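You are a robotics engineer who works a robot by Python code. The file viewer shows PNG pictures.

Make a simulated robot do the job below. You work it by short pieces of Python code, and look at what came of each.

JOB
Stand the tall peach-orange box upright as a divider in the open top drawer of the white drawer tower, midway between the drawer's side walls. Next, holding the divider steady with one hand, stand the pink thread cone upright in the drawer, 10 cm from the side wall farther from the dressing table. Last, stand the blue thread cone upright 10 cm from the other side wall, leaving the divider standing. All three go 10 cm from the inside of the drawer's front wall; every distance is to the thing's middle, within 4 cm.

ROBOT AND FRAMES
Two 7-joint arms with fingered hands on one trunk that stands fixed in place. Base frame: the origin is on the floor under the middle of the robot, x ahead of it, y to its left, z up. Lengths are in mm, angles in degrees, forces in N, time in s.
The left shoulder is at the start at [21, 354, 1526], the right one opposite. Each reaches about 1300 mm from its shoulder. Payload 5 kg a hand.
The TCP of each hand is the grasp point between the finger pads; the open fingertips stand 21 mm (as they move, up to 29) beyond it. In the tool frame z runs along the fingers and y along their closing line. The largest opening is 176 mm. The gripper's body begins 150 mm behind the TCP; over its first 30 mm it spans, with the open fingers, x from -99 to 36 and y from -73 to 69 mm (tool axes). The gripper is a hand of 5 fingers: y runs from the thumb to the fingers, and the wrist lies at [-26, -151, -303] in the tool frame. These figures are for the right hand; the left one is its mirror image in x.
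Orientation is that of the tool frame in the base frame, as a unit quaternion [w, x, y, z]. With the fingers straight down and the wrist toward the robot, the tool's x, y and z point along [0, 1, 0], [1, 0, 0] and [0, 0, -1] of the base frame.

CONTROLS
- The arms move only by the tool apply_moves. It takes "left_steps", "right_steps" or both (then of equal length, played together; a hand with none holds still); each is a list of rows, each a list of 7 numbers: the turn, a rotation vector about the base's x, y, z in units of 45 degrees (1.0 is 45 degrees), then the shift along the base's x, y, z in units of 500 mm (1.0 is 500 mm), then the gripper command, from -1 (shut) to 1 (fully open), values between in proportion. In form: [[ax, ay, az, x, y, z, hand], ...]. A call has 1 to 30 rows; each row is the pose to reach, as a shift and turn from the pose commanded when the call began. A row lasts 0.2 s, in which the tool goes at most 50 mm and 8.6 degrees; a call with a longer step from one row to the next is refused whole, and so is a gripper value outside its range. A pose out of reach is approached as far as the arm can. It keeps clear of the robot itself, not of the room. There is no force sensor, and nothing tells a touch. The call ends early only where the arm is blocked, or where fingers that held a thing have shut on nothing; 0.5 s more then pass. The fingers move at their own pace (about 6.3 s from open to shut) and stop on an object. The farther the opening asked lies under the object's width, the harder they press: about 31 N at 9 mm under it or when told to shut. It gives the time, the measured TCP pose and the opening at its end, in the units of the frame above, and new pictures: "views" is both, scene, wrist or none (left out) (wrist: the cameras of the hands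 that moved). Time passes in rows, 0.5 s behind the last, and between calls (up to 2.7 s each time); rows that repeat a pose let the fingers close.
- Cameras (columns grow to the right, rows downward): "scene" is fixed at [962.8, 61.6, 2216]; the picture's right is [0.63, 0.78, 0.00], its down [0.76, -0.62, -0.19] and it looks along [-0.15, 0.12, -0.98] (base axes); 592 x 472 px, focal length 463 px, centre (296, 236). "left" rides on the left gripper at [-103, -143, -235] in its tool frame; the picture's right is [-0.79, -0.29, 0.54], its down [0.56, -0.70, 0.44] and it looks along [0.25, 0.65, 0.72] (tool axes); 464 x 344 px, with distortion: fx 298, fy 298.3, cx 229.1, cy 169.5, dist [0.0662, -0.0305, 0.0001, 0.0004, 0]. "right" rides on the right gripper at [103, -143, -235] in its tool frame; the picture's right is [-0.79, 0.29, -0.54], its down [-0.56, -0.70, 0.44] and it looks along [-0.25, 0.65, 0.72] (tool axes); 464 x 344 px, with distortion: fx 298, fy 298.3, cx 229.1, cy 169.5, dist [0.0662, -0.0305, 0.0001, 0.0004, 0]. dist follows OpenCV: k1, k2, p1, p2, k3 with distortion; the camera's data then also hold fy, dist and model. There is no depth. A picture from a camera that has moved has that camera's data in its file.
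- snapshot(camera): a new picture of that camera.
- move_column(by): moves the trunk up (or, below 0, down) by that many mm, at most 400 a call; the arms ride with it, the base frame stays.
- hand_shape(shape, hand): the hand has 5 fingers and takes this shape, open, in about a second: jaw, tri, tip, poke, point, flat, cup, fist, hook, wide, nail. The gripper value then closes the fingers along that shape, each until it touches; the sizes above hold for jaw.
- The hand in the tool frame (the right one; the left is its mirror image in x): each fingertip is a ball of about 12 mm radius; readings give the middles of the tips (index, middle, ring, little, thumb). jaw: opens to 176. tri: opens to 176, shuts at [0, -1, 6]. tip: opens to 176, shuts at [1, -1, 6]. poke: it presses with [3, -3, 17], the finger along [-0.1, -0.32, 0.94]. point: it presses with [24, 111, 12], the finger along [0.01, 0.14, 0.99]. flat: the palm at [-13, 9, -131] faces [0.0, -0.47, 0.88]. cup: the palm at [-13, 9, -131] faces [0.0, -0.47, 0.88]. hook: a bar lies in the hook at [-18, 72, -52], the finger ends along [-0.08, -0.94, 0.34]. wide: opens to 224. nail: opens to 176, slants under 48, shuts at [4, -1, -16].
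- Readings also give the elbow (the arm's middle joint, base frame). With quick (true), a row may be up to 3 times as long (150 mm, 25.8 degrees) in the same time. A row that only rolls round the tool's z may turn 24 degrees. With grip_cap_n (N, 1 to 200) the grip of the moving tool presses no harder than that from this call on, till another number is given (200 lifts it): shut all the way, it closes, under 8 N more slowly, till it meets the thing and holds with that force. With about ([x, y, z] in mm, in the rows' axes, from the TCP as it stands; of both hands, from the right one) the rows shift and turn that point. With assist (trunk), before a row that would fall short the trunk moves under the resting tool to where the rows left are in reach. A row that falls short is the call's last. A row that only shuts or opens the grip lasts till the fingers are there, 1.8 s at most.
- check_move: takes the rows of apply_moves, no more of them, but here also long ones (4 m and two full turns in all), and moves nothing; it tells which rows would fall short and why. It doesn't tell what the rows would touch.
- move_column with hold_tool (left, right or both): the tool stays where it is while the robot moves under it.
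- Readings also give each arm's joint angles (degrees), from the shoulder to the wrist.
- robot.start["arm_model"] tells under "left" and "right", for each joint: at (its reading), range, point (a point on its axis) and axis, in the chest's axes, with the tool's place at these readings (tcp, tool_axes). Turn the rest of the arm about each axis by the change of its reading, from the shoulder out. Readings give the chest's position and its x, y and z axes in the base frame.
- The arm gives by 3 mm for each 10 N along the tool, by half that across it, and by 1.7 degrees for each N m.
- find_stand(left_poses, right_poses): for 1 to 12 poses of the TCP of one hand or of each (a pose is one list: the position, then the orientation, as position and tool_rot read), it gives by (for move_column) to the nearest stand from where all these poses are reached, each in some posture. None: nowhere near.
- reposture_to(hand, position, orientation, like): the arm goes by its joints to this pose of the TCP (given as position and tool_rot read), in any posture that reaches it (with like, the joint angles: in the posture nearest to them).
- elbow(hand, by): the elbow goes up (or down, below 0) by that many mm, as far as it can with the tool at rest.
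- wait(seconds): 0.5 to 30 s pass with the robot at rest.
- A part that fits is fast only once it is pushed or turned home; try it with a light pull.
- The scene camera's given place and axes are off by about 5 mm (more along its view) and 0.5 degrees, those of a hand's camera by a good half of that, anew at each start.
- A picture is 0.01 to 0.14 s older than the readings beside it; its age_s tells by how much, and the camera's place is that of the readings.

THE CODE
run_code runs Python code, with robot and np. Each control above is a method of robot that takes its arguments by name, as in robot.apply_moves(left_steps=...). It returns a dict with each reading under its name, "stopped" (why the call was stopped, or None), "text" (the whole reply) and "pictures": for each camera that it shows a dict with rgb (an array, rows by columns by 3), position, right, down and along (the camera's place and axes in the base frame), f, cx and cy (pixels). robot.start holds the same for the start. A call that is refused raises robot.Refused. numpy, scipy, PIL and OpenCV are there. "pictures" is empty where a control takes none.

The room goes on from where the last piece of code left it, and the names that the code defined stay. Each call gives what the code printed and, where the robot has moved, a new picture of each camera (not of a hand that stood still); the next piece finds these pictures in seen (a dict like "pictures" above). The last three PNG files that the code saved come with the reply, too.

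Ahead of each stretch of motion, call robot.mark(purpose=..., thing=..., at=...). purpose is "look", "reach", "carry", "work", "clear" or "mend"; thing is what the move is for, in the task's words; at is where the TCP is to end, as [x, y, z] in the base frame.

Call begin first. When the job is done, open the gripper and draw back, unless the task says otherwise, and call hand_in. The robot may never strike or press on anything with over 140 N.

Request:
begin()

```text
The code runs in /workdir/runs/start0.
time: 0.0
left_position: [653.5, 464.6, 1424.6]
left_tool_rot: [-0.001, 0.707, 0.707, 0.0]
left_gripper_width: 175.7
left_shape: jaw
left_fingertips: [[-11.9, 99.5, 5.6], [19.2, 99.9, 6.8], [48.3, 101.3, 0.1], [75.1, 98.0, -32.2], [-0.1, -101.5, 3.6]]
left_joint angles: [70.0, 64.6, -36.8, 123.4, 70.9, -100.1, 46.2]
left_elbow: [251.7, 793.1, 1471.6]
right_position: [869.6, -285.5, 1419.2]
right_tool_rot: [0.001, 0.707, 0.707, 0.0]
right_gripper_width: 175.6
right_shape: jaw
right_fingertips: [[10.7, 100.0, 6.2], [-18.3, 100.2, 6.4], [-47.2, 101.2, 0.2], [-74.7, 97.6, -31.6], [0.0, -100.8, 4.3]]
right_joint angles: [90.4, 38.8, -66.0, 94.5, -118.5, 90.7, -130.7]
right_elbow: [431.1, -641.2, 1544.0]
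trunk travel left (down, up): [-684.0, 117.0]
chest position: [22.5, 0.4, 1526.2]
chest axes: [[0.9999, -0.0002, -0.0168], [0.0002, 1.0, -0.0001], [0.0168, 0.0001, 0.9999]]
at 0 s; pictures: scene, right, left
```

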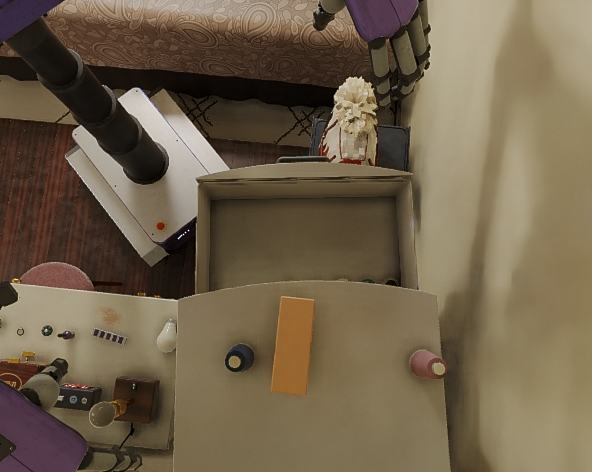

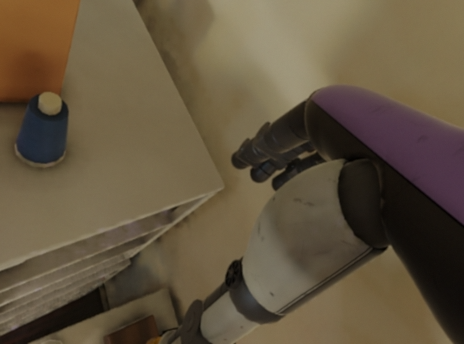

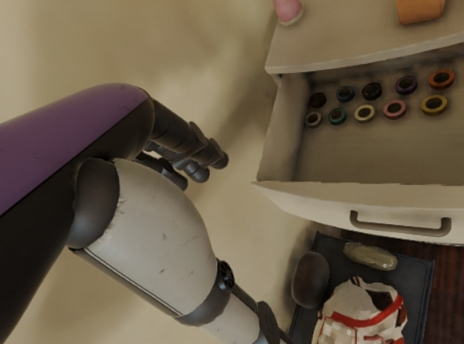

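```python
from PIL import Image
import cv2, json
S=robot.start
print(S.keys())
for k,v in S['pictures'].items():
    print(k,{a:(b if a!='rgb' else b.shape) for a,b in v.items()})
    Image.fromarray(v['rgb']).resize((v['rgb'].shape[1]*3,v['rgb'].shape[0]*3),Image.LANCZOS).save(f'{k}0.png')
print(S['arm_model'])
```

```text
dict_keys(['stopped', 'text', 'time', 'left_position', 'left_tool_rot', 'left_gripper_width', 'left_shape', 'left_fingertips', 'left_joint angles', 'left_elbow', 'right_position', 'right_tool_rot', 'right_gripper_width', 'right_shape', 'right_fingertips', 'right_joint angles', 'right_elbow', 'trunk travel left (down, up)', 'chest position', 'chest axes', 'pictures', 'arm_model'])
scene {'position': array([ 962.8,   61.6, 2216. ]), 'right': array([0.629 , 0.7774, 0.    ]), 'down': array([ 0.7634, -0.6177, -0.1887]), 'along': array([-0.1467,  0.1187, -0.982 ]), 'f': 463.1, 'cx': 296.0, 'cy': 236.0, 'age_s': 0.083, 'rgb': (472, 592, 3)}
right {'position': array([ 728.4, -182.6, 1653.1]), 'right': array([ 0.2875, -0.7896,  0.542 ]), 'down': array([-0.7026, -0.5584, -0.441 ]), 'along': array([ 0.6509, -0.2541, -0.7153]), 'f': 298.0, 'cx': 229.1, 'cy': 169.5, 'fy': 298.3, 'dist': array([ 0.0662, -0.0305,  0.0001,  0.0004,  0.    ]), 'model': 'radial', 'age_s': 0.054, 'rgb': (344, 464, 3)}
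left {'position': array([ 510.2,  362. , 1659.8]), 'right': array([-0.2881, -0.7897, -0.5416]), 'down': array([-0.7026,  0.5586, -0.4408]), 'along': array([ 0.6507,  0.2535, -0.7157]), 'f': 298.0, 'cx': 229.1, 'cy': 169.5, 'fy': 298.3, 'dist': array([ 0.0662, -0.0305,  0.0001,  0.0004,  0.    ]), 'model': 'radial', 'age_s': 0.04, 'rgb': (344, 464, 3)}
{'left': {'at': [70.03, 64.56, -36.77, 123.41, 70.92, -100.15, 46.18], 'range': [[-66.0, 170.0], [-23.0, 147.0], [-147.0, 147.0], [2.0, 144.0], [-164.0, 164.0], [-115.0, 115.0], [-172.0, 172.0]], 'point': [[-2.1, 268.2, 0.4], [-2.1, 354.0, 0.4], [58.7, 489.2, -20.7], [228.9, 795.3, -48.6], [319.2, 712.9, 41.6], [451.5, 489.8, 217.5], [485.8, 489.9, 174.5]], 'axis': [[0.0, -1.0, -0.0001], [0.3278, -0.0001, 0.9447], [-0.4058, -0.9031, 0.1407], [0.4872, -0.344, -0.8027], [-0.422, 0.712, -0.5613], [-0.5633, -0.691, -0.453], [-0.6249, -0.0024, 0.7807]], 'slides': [False, False, False, False, False, False, False], 'tcp': [611.0, 464.4, -80.7], 'tool_axes': [[0.0, 1.0, 0.0031], [0.9996, -0.0001, 0.0292], [0.0292, 0.0031, -0.9996]]}, 'right': {'at': [90.36, 38.78, -65.97, 94.48, -118.48, 90.7, -130.68], 'range': [[-66.0, 170.0], [-23.0, 147.0], [-147.0, 147.0], [2.0, 144.0], [-164.0, 164.0], [-115.0, 115.0], [-172.0, 172.0]], 'point': [[-2.1, -268.5, 0.3], [-2.1, -354.3, 0.3], [114.6, -448.1, 2.7], [407.7, -640.8, 23.7], [511.7, -549.8, 86.9], [668.6, -312.1, 217.5], [703.1, -312.2, 174.6]], 'axis': [[0.0, -1.0, -0.0001], [0.0207, 0.0001, -0.9998], [0.7794, -0.6264, 0.0161], [-0.274, -0.3176, 0.9078], [0.5009, 0.7587, 0.4165], [-0.591, 0.6514, -0.4758], [0.6262, -0.0014, -0.7797]], 'slides': [False, False, False, False, False, False, False], 'tcp': [828.6, -286.3, -80.4], 'tool_axes': [[0.0004, 1.0, -0.0015], [0.9995, -0.0003, 0.0308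], [0.0308, -0.0015, -0.9995]]}}
at 0 s; pictures: scene0.png, right0.png, left0.png
```

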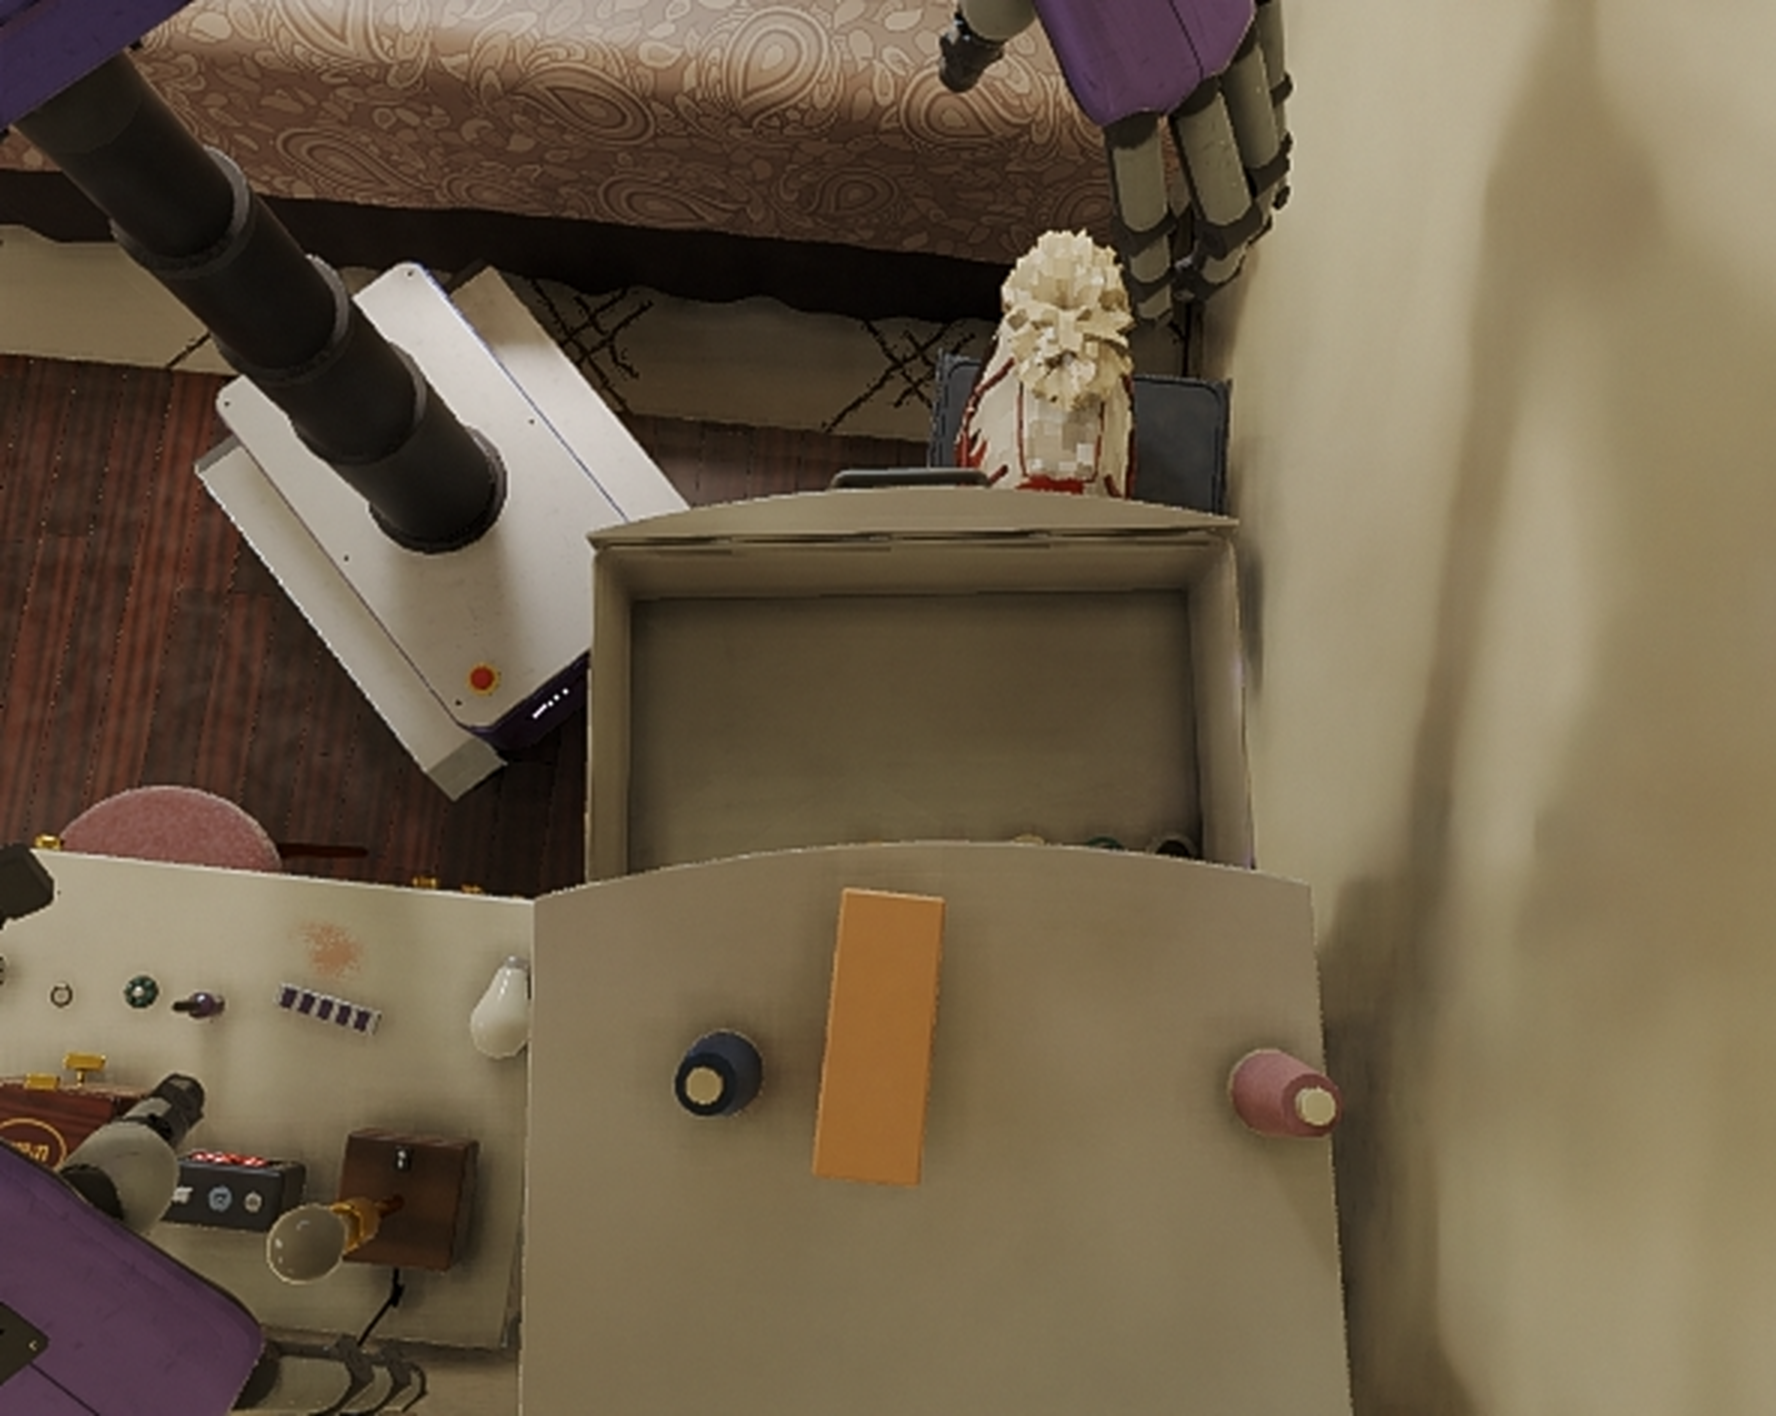

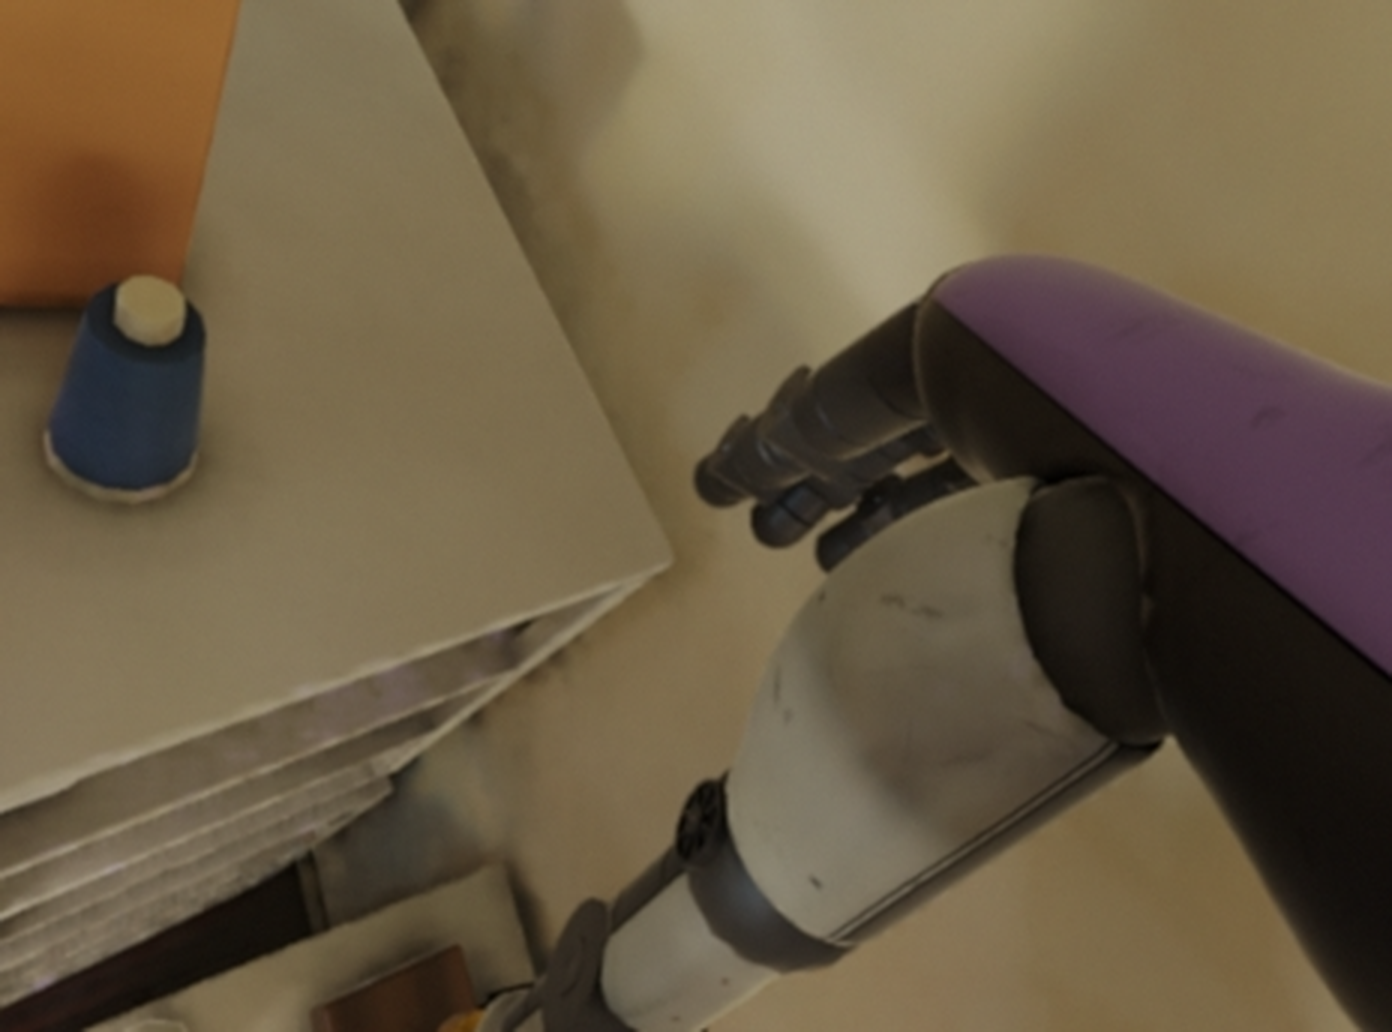

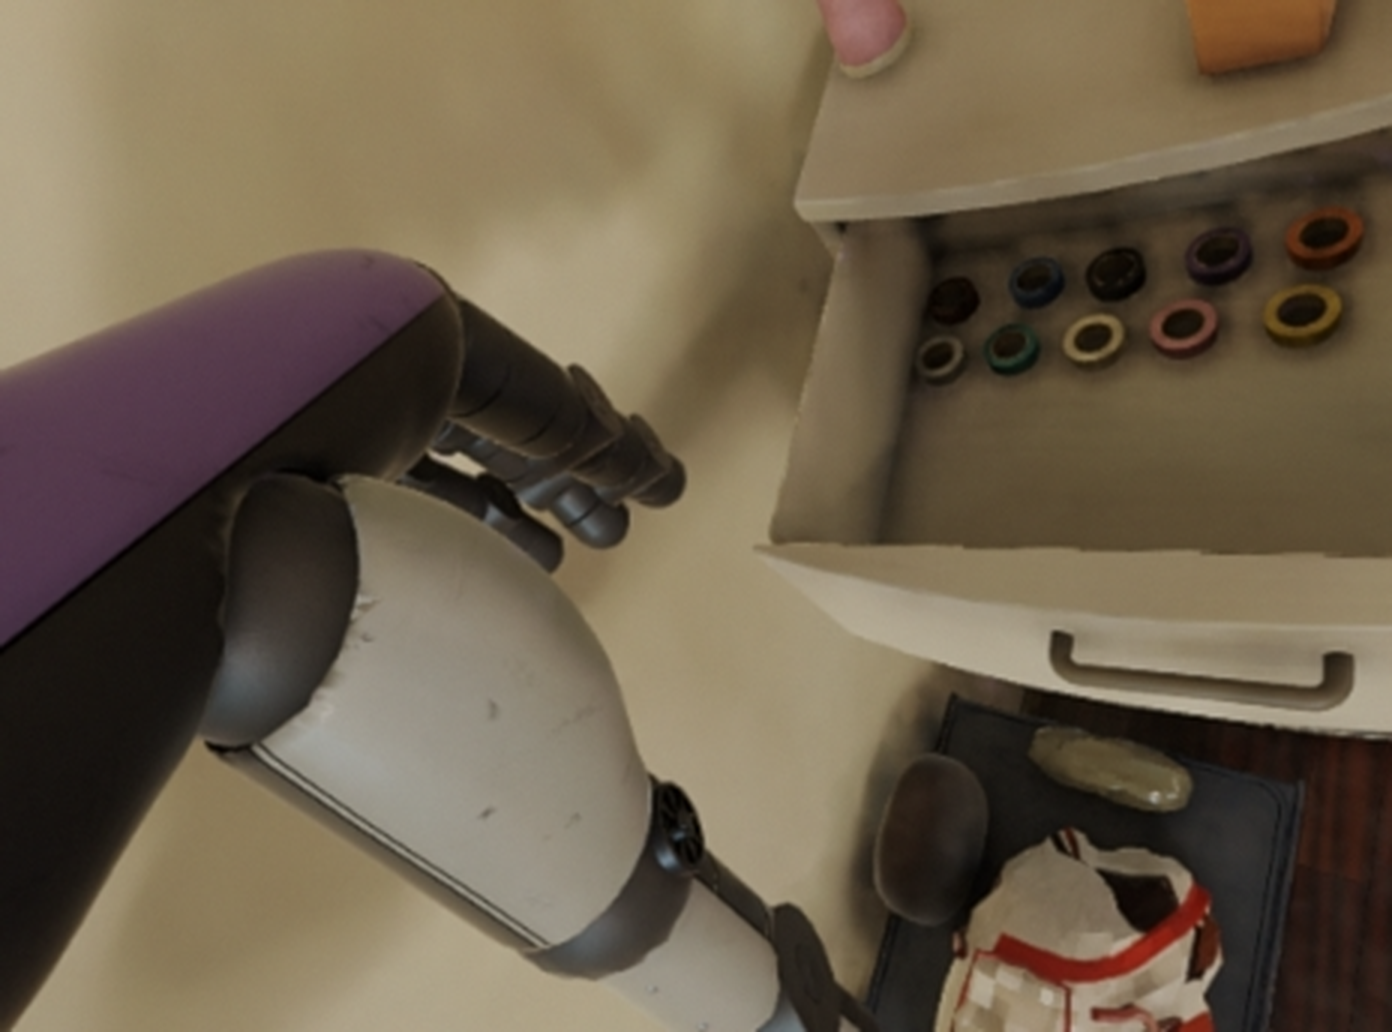

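```python
np.set_printoptions(precision=1,suppress=True)
P0=S['pictures']
def ray(c,u,v):
    if 'dist' in c and c['dist'] is not None:
        K=np.array([[c['f'],0,c['cx']],[0,c.get('fy',c['f']),c['cy']],[0,0,1]])
        x,y=cv2.undistortPoints(np.array([[[u,v]]],float),K,np.array(c['dist']))[0,0]
    else:
        x,y=(u-c['cx'])/c['f'],(v-c['cy'])/c['f']
    d=np.array(c['right'])*x+np.array(c['down'])*y+np.array(c['along'])
    return np.array(c['position'],float),d/np.linalg.norm(d)
def proj(c,p):
    p=np.atleast_2d(np.array(p,float))-c['position']
    q=np.stack([p@c['right'],p@c['down'],p@c['along']],1)
    K=np.array([[c['f'],0,c['cx']],[0,c.get('fy',c['f']),c['cy']],[0,0,1]])
    d=np.array(c['dist']) if 'dist' in c else np.zeros(5)
    return cv2.projectPoints(q,np.zeros(3),np.zeros(3),K,d)[0][:,0]
def onz(c,u,v,z):
    o,d=ray(c,u,v); return o+d*(z-o[2])/d[2]
def tri(*obs):
    A=np.zeros((3,3));b=np.zeros(3);rs=[ray(*o) for o in obs]
    for o,d in rs:
        M=np.eye(3)-np.outer(d,d);A+=M;b+=M@o
    p=np.linalg.solve(A,b)
    return p,[round(float(np.linalg.norm(np.cross(p-o,d))),1) for o,d in rs]
def z3(u,v,s=3): return ((u+.5)/s-.5,(v+.5)/s-.5)
def crop(c,box,s,name,gain=1.0,grid=True):
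    x0,y0,x1,y1=box
    im=np.clip(c['rgb'][y0:y1,x0:x1].astype(float)*gain,0,255).astype(np.uint8)
    im=cv2.resize(im,None,fx=s,fy=s,interpolation=cv2.INTER_CUBIC)
    if grid:
        for x in range((x0//10+1)*10,x1,10):
            X=int((x-x0+.5)*s); cv2.line(im,(X,0),(X,8),(0,255,255),1); cv2.putText(im,str(x),(X-12,20),0,.4,(0,255,255),1)
        for y in range((y0//10+1)*10,y1,10):
            Y=int((y-y0+.5)*s); cv2.line(im,(0,Y),(8,Y),(0,255,255),1); cv2.putText(im,str(y),(10,Y+4),0,.4,(0,255,255),1)
    Image.fromarray(im).save(name)
sc,L,R=P0['scene'],P0['left'],P0['right']
print('top front-wall corner',tri((sc,*z3(1309,885)),(L,*z3(796,204))))
print('drawer front tip',tri((sc,*z3(1239,523)),(L,*z3(754,547))))
print('blue tip',tri((sc,*z3(704,1085)),(R,*z3(150,301))))
print('handle a',tri((sc,*z3(985,474)),(L,*z3(1058,672))))
print('handle b',tri((sc,*z3(838,477)),(L,*z3(1338,697))))
crop(sc,(180,150,450,310),5,'a.png',1.3)
crop(sc,(200,270,460,420),5,'b.png',1.3)
```

```text
top front-wall corner (array([1102.5,  337.8, 1220.5]), [3.6, 3.6])
drawer front tip (array([ 866.9,  488.7, 1197.6]), [3.9, 3.9])
blue tip (array([ 943.1,  -68.1, 1339.6]), [0.9, 0.9])
handle a (array([ 706.9,  372.9, 1163.6]), [4.7, 4.7])
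handle b (array([ 635.3,  279. , 1162.5]), [3.7, 3.7])
at 0 s; pictures: a.png, b.png
```

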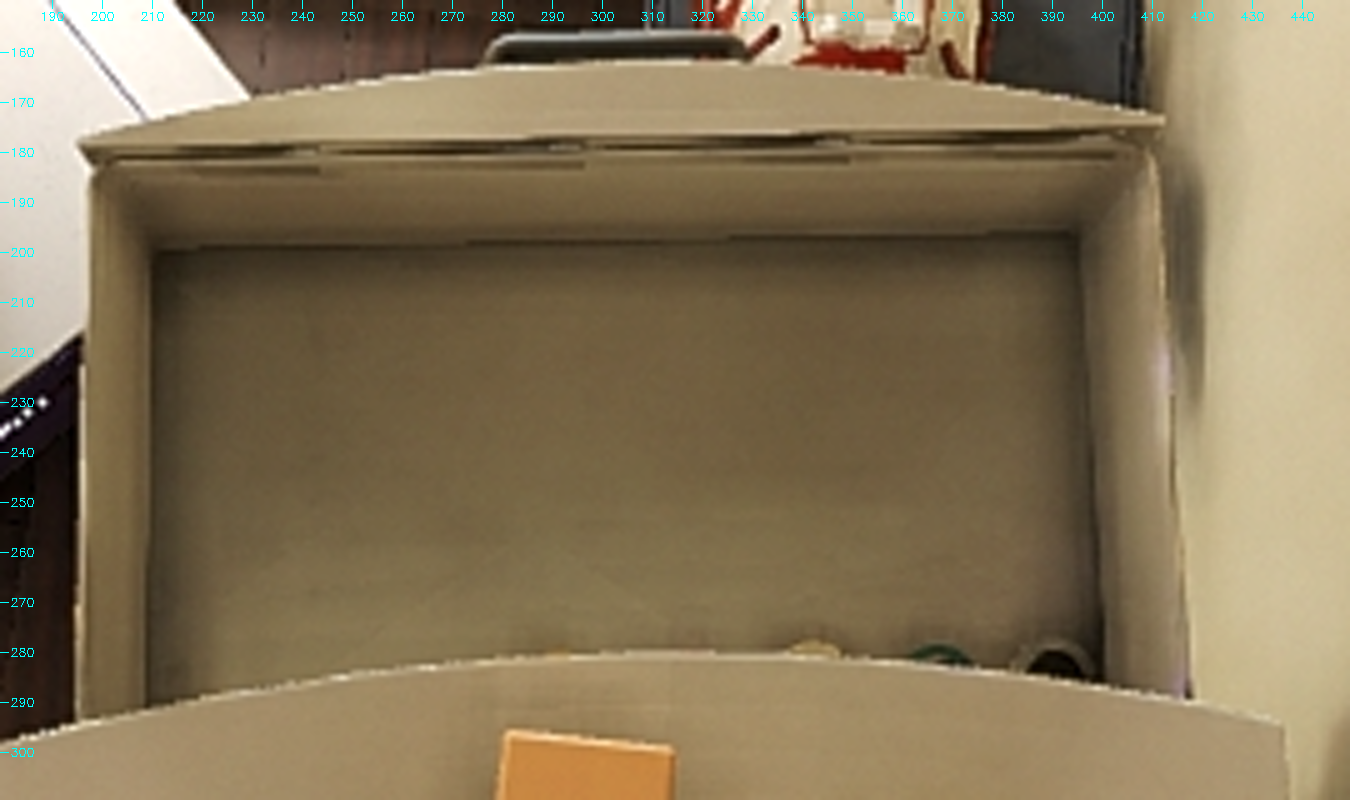

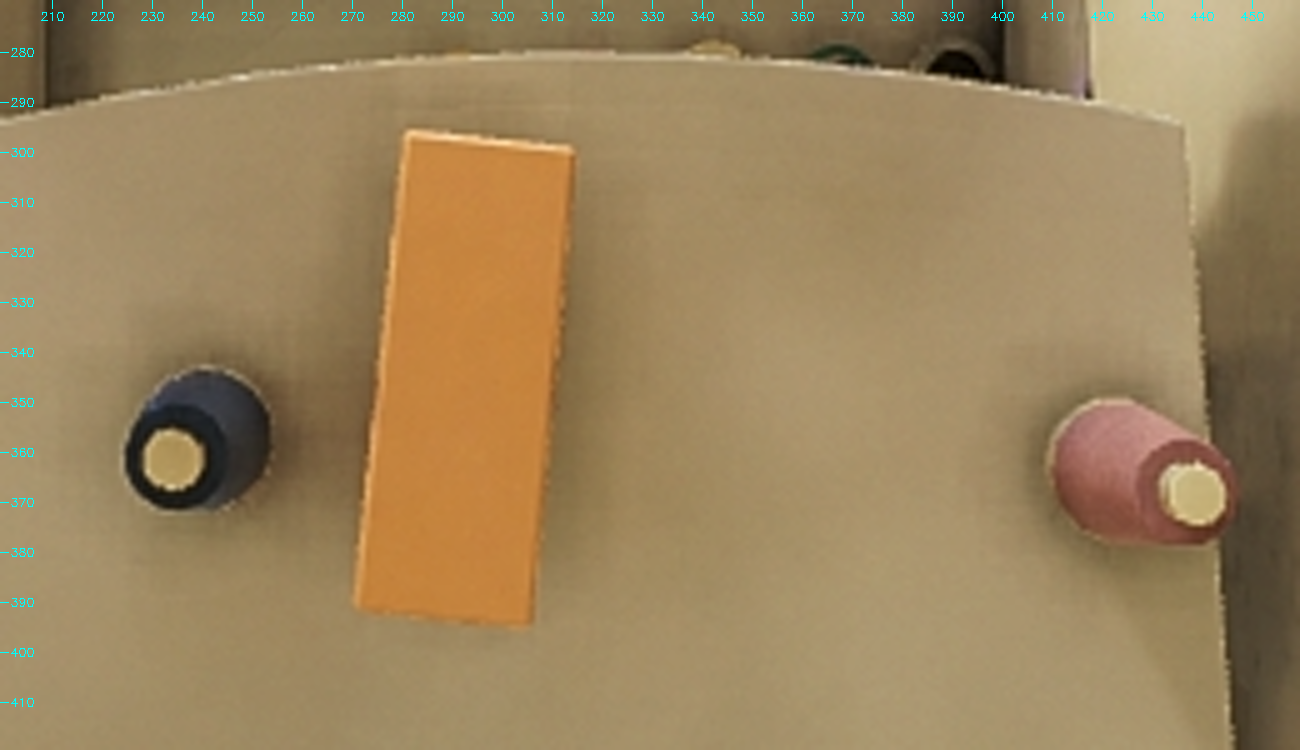

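```python
crop(L,(250,0,464,130),6,'a.png',1.5)
crop(R,(0,0,130,180),6,'b.png',1.4)
crop(L,(240,100,464,250),6,'c.png',1.5)
for z in (1210,1220,1230):
    print('z',z)
    print(' L box foot',onz(L,*z3(1200,74),z),onz(L,*z3(1320,54),z))
    print(' R box foot',onz(R,*z3(0,309),z),onz(R,*z3(80,308),z),onz(R,*z3(178,305),z))
    print(' blue base',onz(sc,241,355.5,z),onz(R,*z3(121,440),z))
    print(' pink base',onz(sc,422,362,z),onz(L,*z3(871,43),z))
    print(' tower corner', onz(sc,*z3(533,900),z),onz(sc,*z3(518,1410),z), onz(R,*z3(672,563),z),onz(R,*z3(0,812),z),onz(R,*z3(397,0),z))
    print(' wall side',onz(sc,*z3(1309,885),z),onz(sc,*z3(1352,1410),z))
for z in (1380,1400,1420,1440,1460):
    print(z,[onz(sc,u,v,z)[:2] for u,v in ((280.5,295.5),(314.5,298.7),(306,395),(270.3,391.5))])
```

```text
z 1210
 L box foot [ 968.1  111.  1210. ] [ 924.4   70.9 1210. ]
 R box foot [ 982.9   15.8 1210. ] [1006.6   -4.5 1210. ] [1040.2  -31.7 1210. ]
 blue base [ 939.   -68.2 1210. ] [ 957.   -61.1 1210. ]
 pink base [1188.8  219.5 1210. ] [1226.3  218.2 1210. ]
 tower corner [ 760.3 -103.5 1210. ] [1028.7 -312.5 1210. ] [1084.3 -343.6 1210. ] [ 800.3 -129.  1210. ] [1384.1   30.5 1210. ]
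 wall side [1103.   337.1 1210. ] [1381.3  123.3 1210. ]
z 1220
 L box foot [ 958.   116.6 1220. ] [ 915.2   77.3 1220. ]
 R box foot [ 977.1   11.3 1220. ] [1000.3   -8.5 1220. ] [1033.2  -35.1 1220. ]
 blue base [ 939.2  -66.9 1220. ] [ 951.9  -63.8 1220. ]
 pink base [1186.6  217.9 1220. ] [1210.4  221.4 1220. ]
 tower corner [ 762.3 -101.9 1220. ] [1028.  -308.8 1220. ] [1076.3 -340.  1220. ] [ 798.7 -130.2 1220. ] [1369.3   25.7 1220. ]
 wall side [1101.6  334.4 1220. ] [1377.1  122.7 1220. ]
z 1230
 L box foot [ 947.8  122.2 1230. ] [ 905.9   83.8 1230. ]
 R box foot [ 971.4    6.8 1230. ] [ 994.1  -12.6 1230. ] [1026.1  -38.5 1230. ]
 blue base [ 939.4  -65.7 1230. ] [ 946.7  -66.6 1230. ]
 pink base [1184.3  216.3 1230. ] [1194.5  224.6 1230. ]
 tower corner [ 764.3 -100.2 1230. ] [1027.3 -305.1 1230. ] [1068.3 -336.3 1230. ] [ 797.1 -131.4 1230. ] [1354.5   20.9 1230. ]
 wall side [1100.2  331.6 1230. ] [1373.   122.1 1230. ]
1380 [array([904.9,  72.7]), array([947.7, 116.5]), array([1065.8,    0.4]), array([1022.6,  -43.8])]
1400 [array([906.3,  72.4]), array([948. , 115.2]), array([1063.3,    1.9]), array([1021.1,  -41.3])]
1420 [array([907.7,  72.1]), array([948.4, 113.8]), array([1060.9,    3.4]), array([1019.7,  -38.8])]
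1440 [array([909.1,  71.9]), array([948.8, 112.5]), array([1058.4,    4.8]), array([1018.3,  -36.3])]
1460 [array([910.5,  71.6]), array([949.1, 111.2]), array([1056. ,    6.3]), array([1016.8,  -33.8])]
at 0 s; pictures: a.png, b.png, c.png
```

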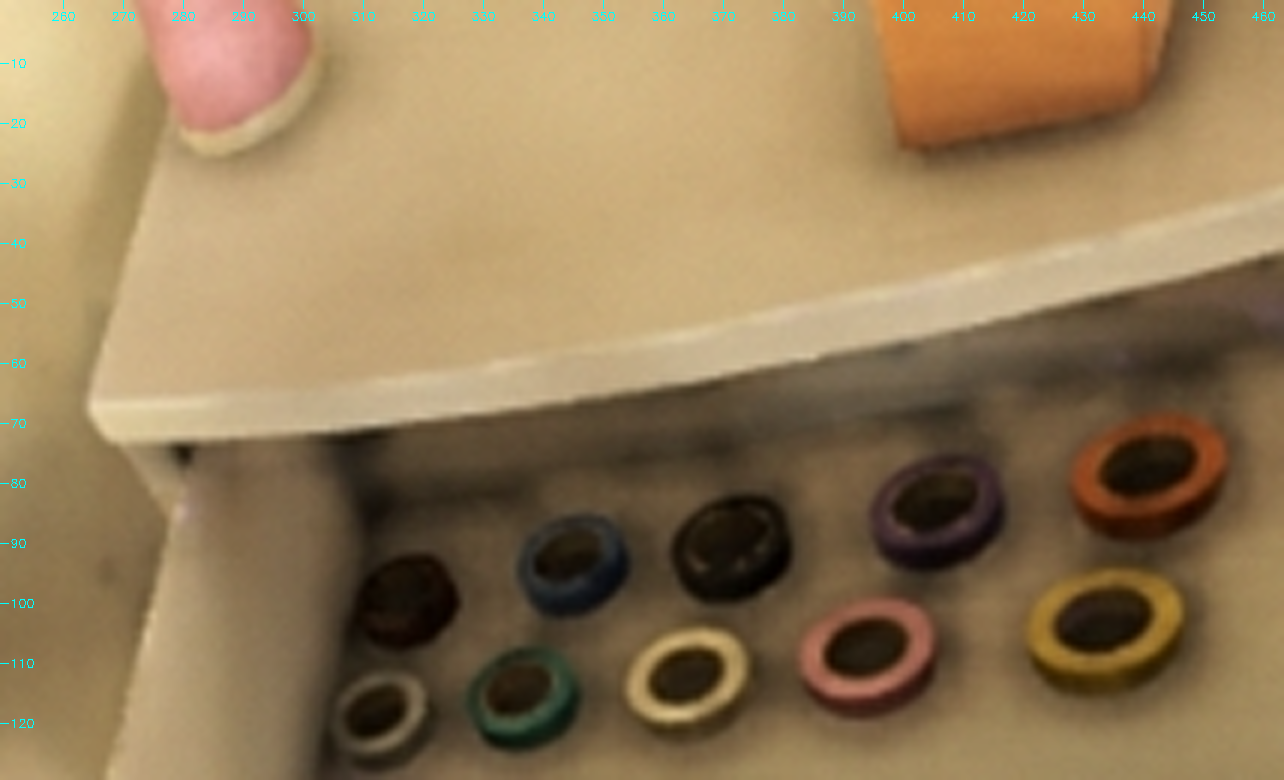

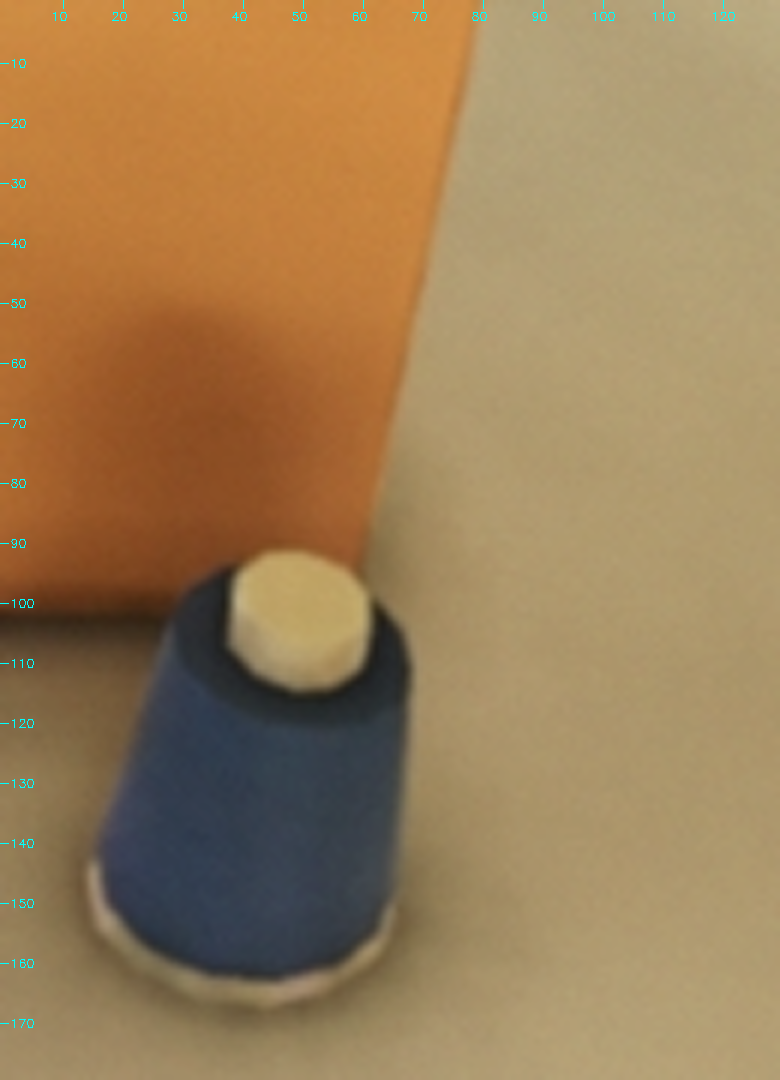

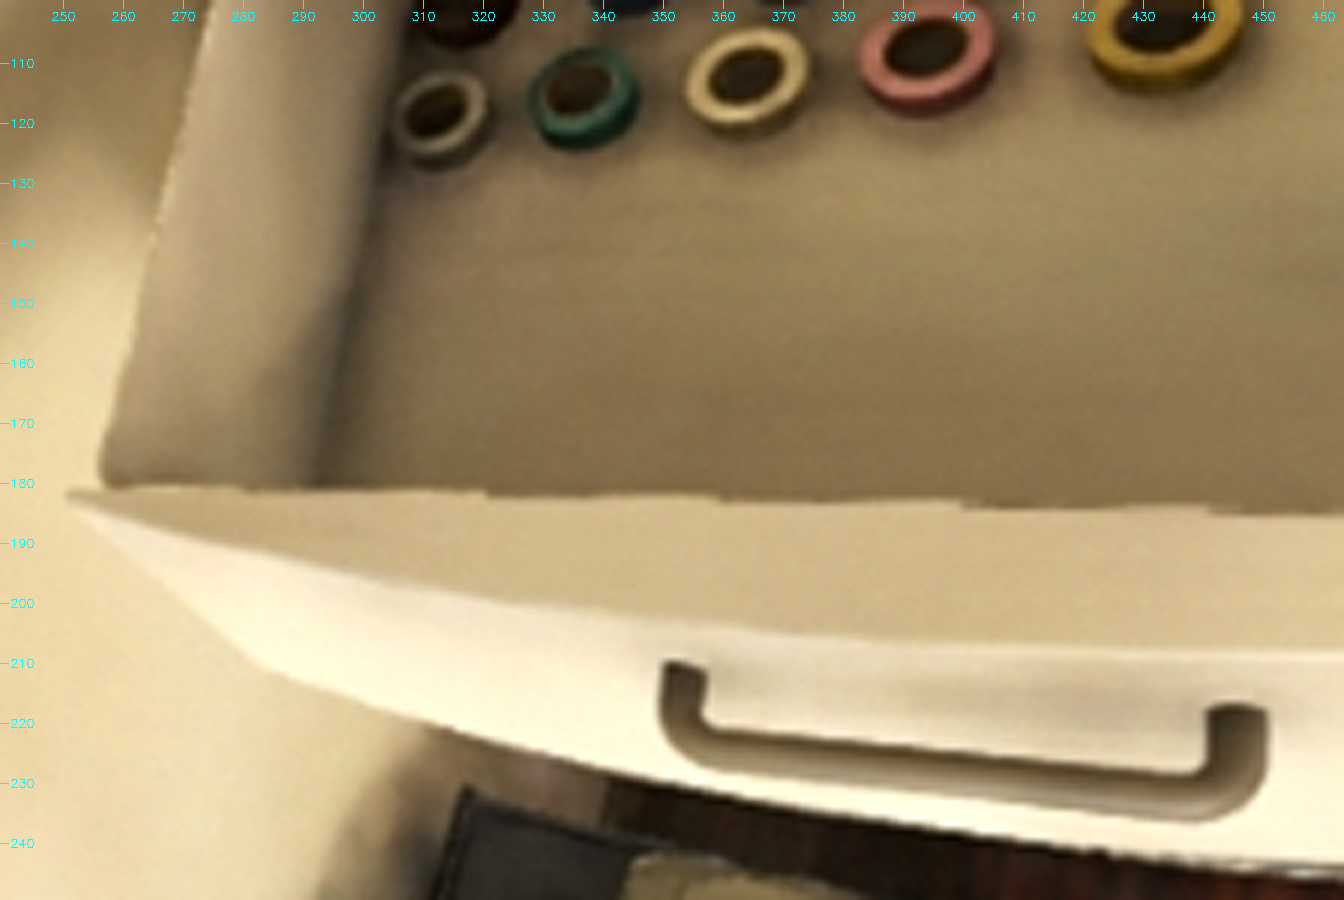

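```python
from scipy.spatial.transform import Rotation as Rot
a=np.radians(-37.8); D=np.array([np.cos(a),np.sin(a),0]); W=np.array([-np.sin(a),np.cos(a),0]); Z=np.array([0,0,1.])
def dw(p): p=np.array(p,float); return np.array([p@D,p@W,p[2]])
def xyz(d,w,z): return D*d+W*w+Z*z
def q2R(q): return Rot.from_quat([q[1],q[2],q[3],q[0]]).as_matrix()
def R2q(M): q=Rot.from_matrix(M).as_quat(); return [float(q[3]),float(q[0]),float(q[1]),float(q[2])]
for z in (1175,1185,1195,1205):
    print('rim',z,[dw(onz(sc,u,v,z))[:2] for u,v in ((198,185),(410.5,181),(195.3,290),(416.5,286),(300,178.3),(300,181.8))])
for z in (1040,1060,1080,1100):
    print('floor',z,[dw(onz(sc,u,v,z))[:2] for u,v in ((209.7,199.7),(395.5,196),(208.5,288),(400.3,284))])
    print('   L floor edge',[dw(onz(L,u,v,z))[:2] for u,v in ((292.5,178),(303,125))])
print('L rim',[dw(onz(L,u,v,1190))[:2] for u,v in ((256,177),(274,104),(300,181),(440,184.5))])
print('spools',[ (dw(tri((sc,u,v),(L,u2,v2))[0]),tri((sc,u,v),(L,u2,v2))[1]) for u,v,u2,v2 in ((390.5,285,312.5,118),(367.5,286.5,336,114.5),(342.3,286,364,112.3))])
print('top edge',dw(onz(sc,310,280,1226)),dw(onz(sc,*z3(533,900),1226)),dw(onz(sc,*z3(1309,885),1226)))
print('pink',dw(onz(sc,438.5,368.3,1340)),'blue',dw(onz(sc,234.3,361.2,1340)))
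im=sc['rgb'].copy(); im=cv2.resize(im,None,fx=3,fy=3,interpolation=cv2.INTER_CUBIC)
for h in ('left','right'):
    M=q2R(S[h+'_tool_rot']); p=np.array(S[h+'_position'])
    for t in S[h+'_fingertips']:
        u,v=proj(sc,p+M@np.array(t))[0]; cv2.circle(im,(int((u+.5)*3),int((v+.5)*3)),4,(0,255,0),-1)
for w in (950,1000,1050):
    pts=proj(sc,[xyz(d,w,0) for d in (-500,800)]); cv2.line(im,tuple(((pts[0]+.5)*3).astype(int)),tuple(((pts[1]+.5)*3).astype(int)),(255,0,0),1)
Image.fromarray(im).save('a.png')
crop(sc,(350,0,470,190),6,'b.png',1.4)
print('R edge top', [ (z,onz(R,79,0,z)[:2]) for z in (1340,1360,1380,1400)])
```

```text
rim 1175 [array([396.9, 416.3]), array([397.3, 913.8]), array([641.5, 414.9]), array([642.7, 910.7]), array([385.4, 655.1]), array([394. , 654.9])]
rim 1185 [array([400. , 418.4]), array([400.5, 911.1]), array([642.2, 417.1]), array([643.5, 908.1]), array([388.7, 654.9]), array([397.1, 654.8])]
rim 1195 [array([403.1, 420.5]), array([403.6, 908.5]), array([643. , 419.2]), array([644.2, 905.5]), array([391.9, 654.8]), array([400.3, 654.6])]
rim 1205 [array([406.3, 422.7]), array([406.7, 905.8]), array([643.8, 421.4]), array([645. , 902.9]), array([395.2, 654.6]), array([403.5, 654.4])]
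floor 1040 [array([395.4, 418.9]), array([395.4, 907.2]), array([626.5, 419.2]), array([626.4, 905.3])]
   L floor edge [array([466.3, 914.6]), array([620.2, 915.1])]
floor 1060 [array([401. , 422.6]), array([400.9, 902.6]), array([628.2, 423. ]), array([628. , 900.7])]
   L floor edge [array([457.1, 904.4]), array([606.1, 904.9])]
floor 1080 [array([406.5, 426.4]), array([406.5, 898.1]), array([629.8, 426.7]), array([629.7, 896.2])]
   L floor edge [array([447.9, 894.2]), array([591.9, 894.7])]
floor 1100 [array([412.1, 430.1]), array([412.1, 893.5]), array([631.4, 430.4]), array([631.3, 891.7])]
   L floor edge [array([438.7, 884. ]), array([577.8, 884.5])]
L rim [array([398.9, 918.1]), array([579.2, 918.4]), array([391.4, 822.4]), array([389.2, 618.7])]
spools [(array([ 628.3,  881.1, 1055.3]), [4.1, 4.1]), (array([ 631. ,  823.6, 1054.1]), [4.1, 4.1]), (array([ 628.5,  761. , 1052.5]), [4.3, 4.3])]
top edge [ 629.2  670.6 1226. ] [ 665.1  388.2 1226. ] [ 665.8  937.5 1226. ]
pink [ 806.   897.3 1340. ] blue [ 785.8  524.5 1340. ]
R edge top [(1340, array([1110.1,    5.4])), (1360, array([1085.7,   -6.6])), (1380, array([1061.3,  -18.6])), (1400, array([1036.9,  -30.7]))]
at 0 s; pictures: a.png, b.png
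```

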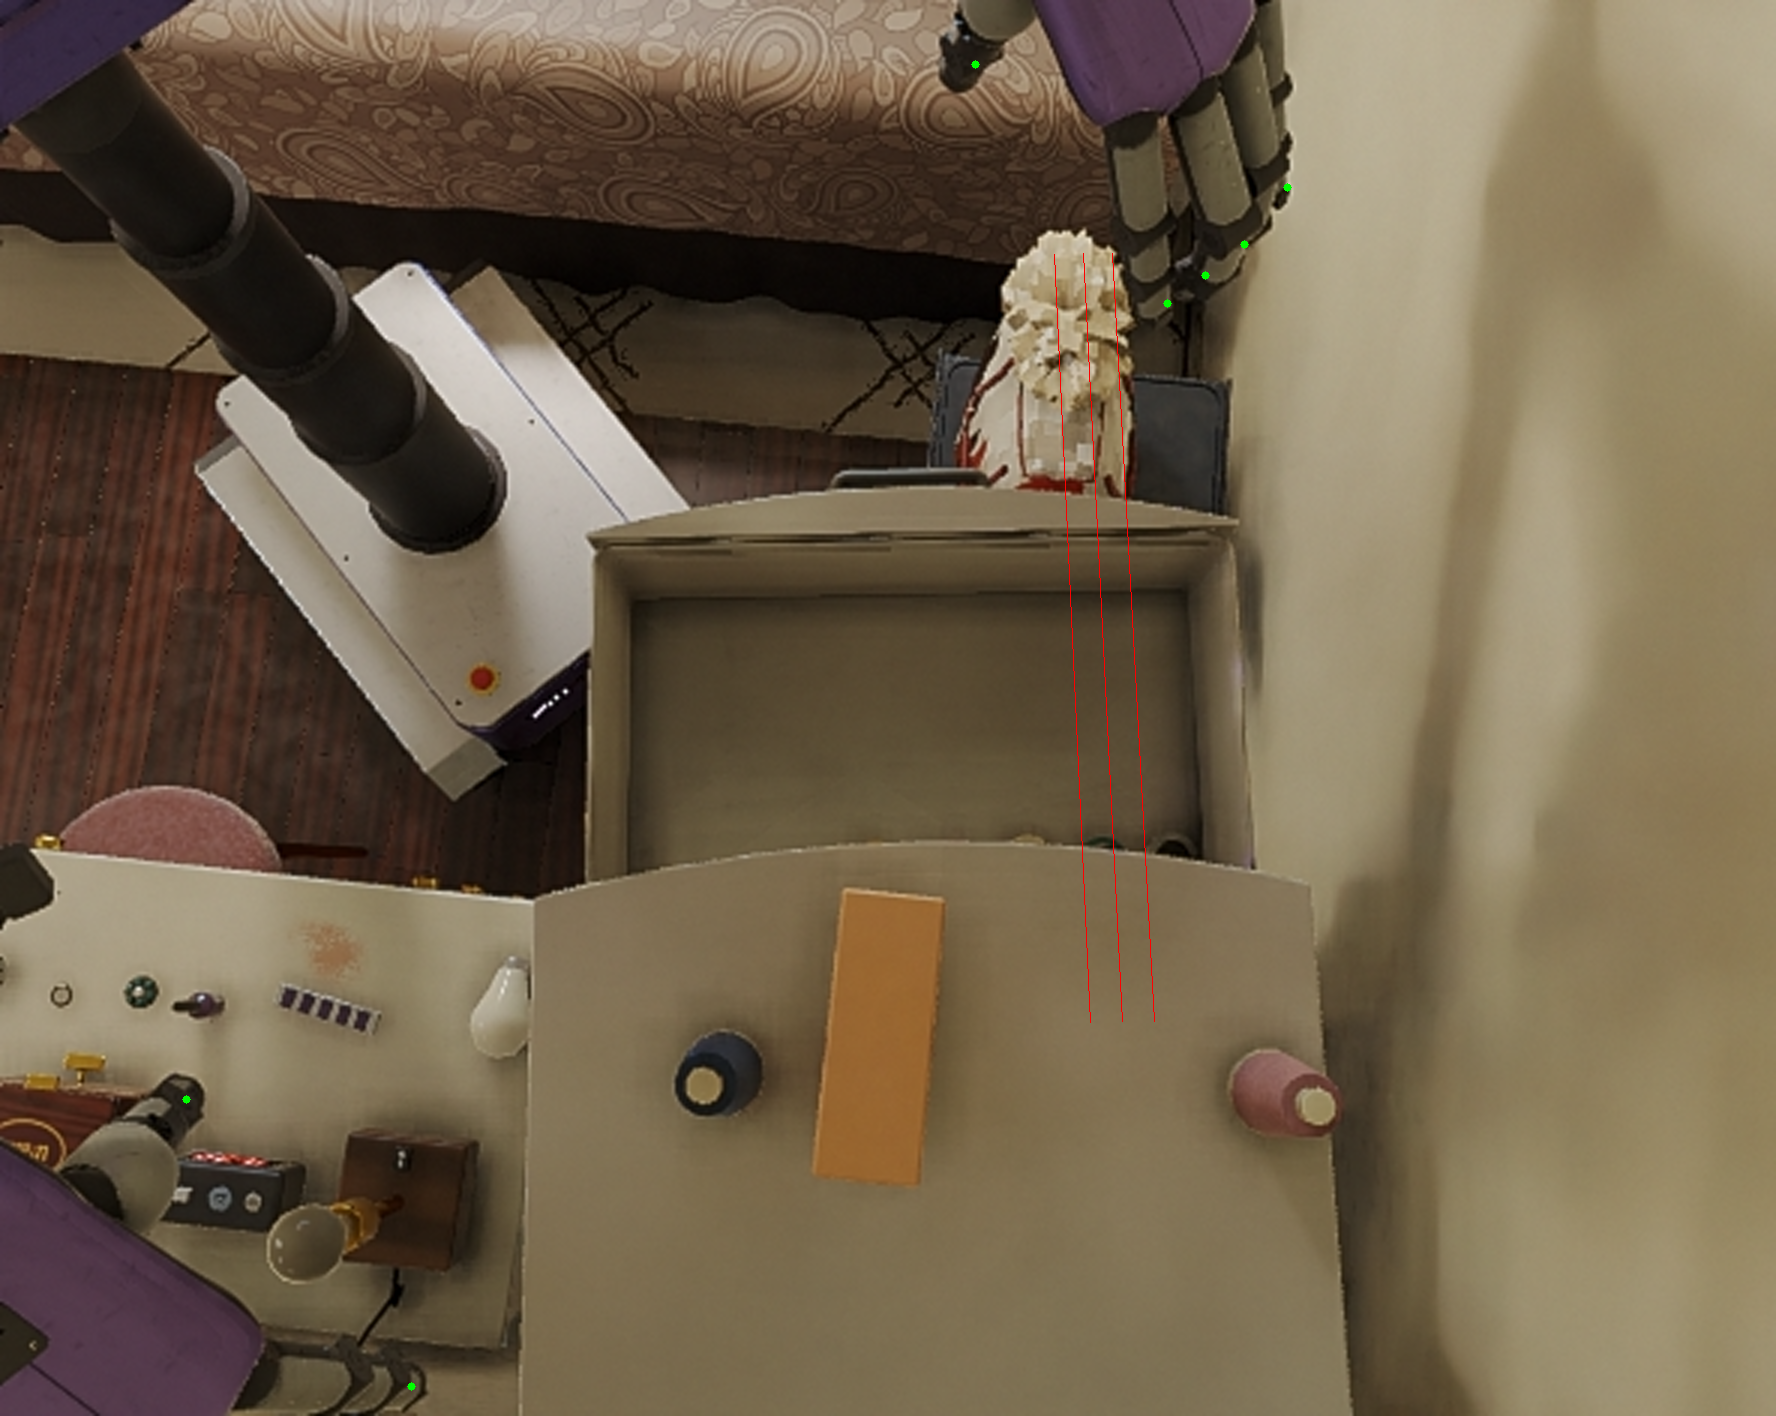

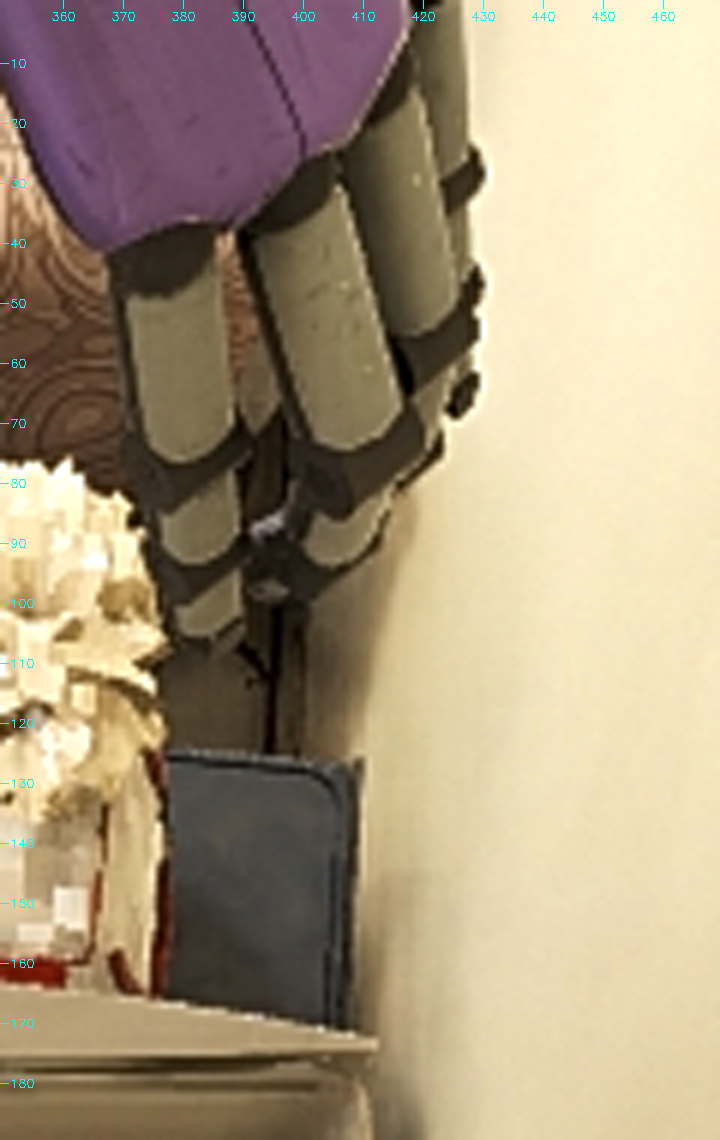

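```python
def ori(psi,phi=0,th=0):
    # psi: heading of tool y from D toward W; phi: lean toward thumb side; th: turn about tool y
    p=np.radians(psi); y=D*np.cos(p)+W*np.sin(p); z=-Z; x=np.cross(y,z)
    M=np.stack([x,y,z],1)
    return M@Rot.from_euler('y',th,degrees=True).as_matrix()@Rot.from_euler('x',-phi,degrees=True).as_matrix()
print(dw(ori(0,20)@np.array([26,-151,-303])),dw(ori(0,0,10)@np.array([26,-151,-303])))
print('wall base',[dw(onz(sc,u,v,0)) for u,v in ((395,124),(395.3,102))],[dw(onz(sc,u,v,80)) for u,v in ((400,124),(400.3,102))])
for z in (700,750,800):
    a_,b_=dw(onz(sc,*z3(30,850),z)),dw(onz(sc,*z3(530,900),z)); print('table edge',a_,b_,np.degrees(np.arctan2(b_[0]-a_[0],b_[1]-a_[1])))
print('case corner',tri((sc,409.5,126),(L,*z3(952,695))),tri((sc,*z3(942,352)),(L,*z3(1302,780))))
pk=xyz(806,899,1310)
for psi in (0,10,20,30,40):
    row=[]
    for phi in (0,10,14,18,22,26):
        r=robot.find_stand(left_poses=[list(pk)+R2q(ori(psi,phi))])
        row.append(r.get('by'))
    print(psi,row)
print(r)
bx=np.array([984,38,1400.])
for z in (1400,1450,1500):
    print(z,robot.find_stand(right_poses=[[984,38,z]+R2q(ori(83))]).get('by'))
```

```text
[-245.5   26.   233.1] [-151.   -27.   302.9]
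wall base [array([-275. , 1165.3,    0. ]), array([-396.1, 1174.3,    0. ])] [array([-238.5, 1170.9,   80. ]), array([-355.2, 1179.8,   80. ])]
table edge [ 569.  -294.5  700. ] [634.3 251.9 700. ] 6.815046551934157
table edge [ 574.1 -263.7  750. ] [637.2 264.6 750. ] 6.815046551934171
table edge [ 579.1 -232.9  800. ] [640.1 277.4 800. ] 6.815046551934173
case corner (array([ 748.6,  485.7, 1207.3]), [67.7, 67.7]) (array([ 615. ,  351.2, 1254.5]), [33.0, 33.0])
0 [None, None, None, None, None, None]
10 [None, None, None, None, None, None]
20 [None, None, None, None, None, None]
30 [None, None, None, None, None, 0.0]
40 [None, None, None, None, None, 0.0]
{'stopped': None, 'text': 'by: 0.0', 'by': 0.0, 'pictures': {}}
1400 None
1450 None
1500 None
at 0 s; pictures: scene
```

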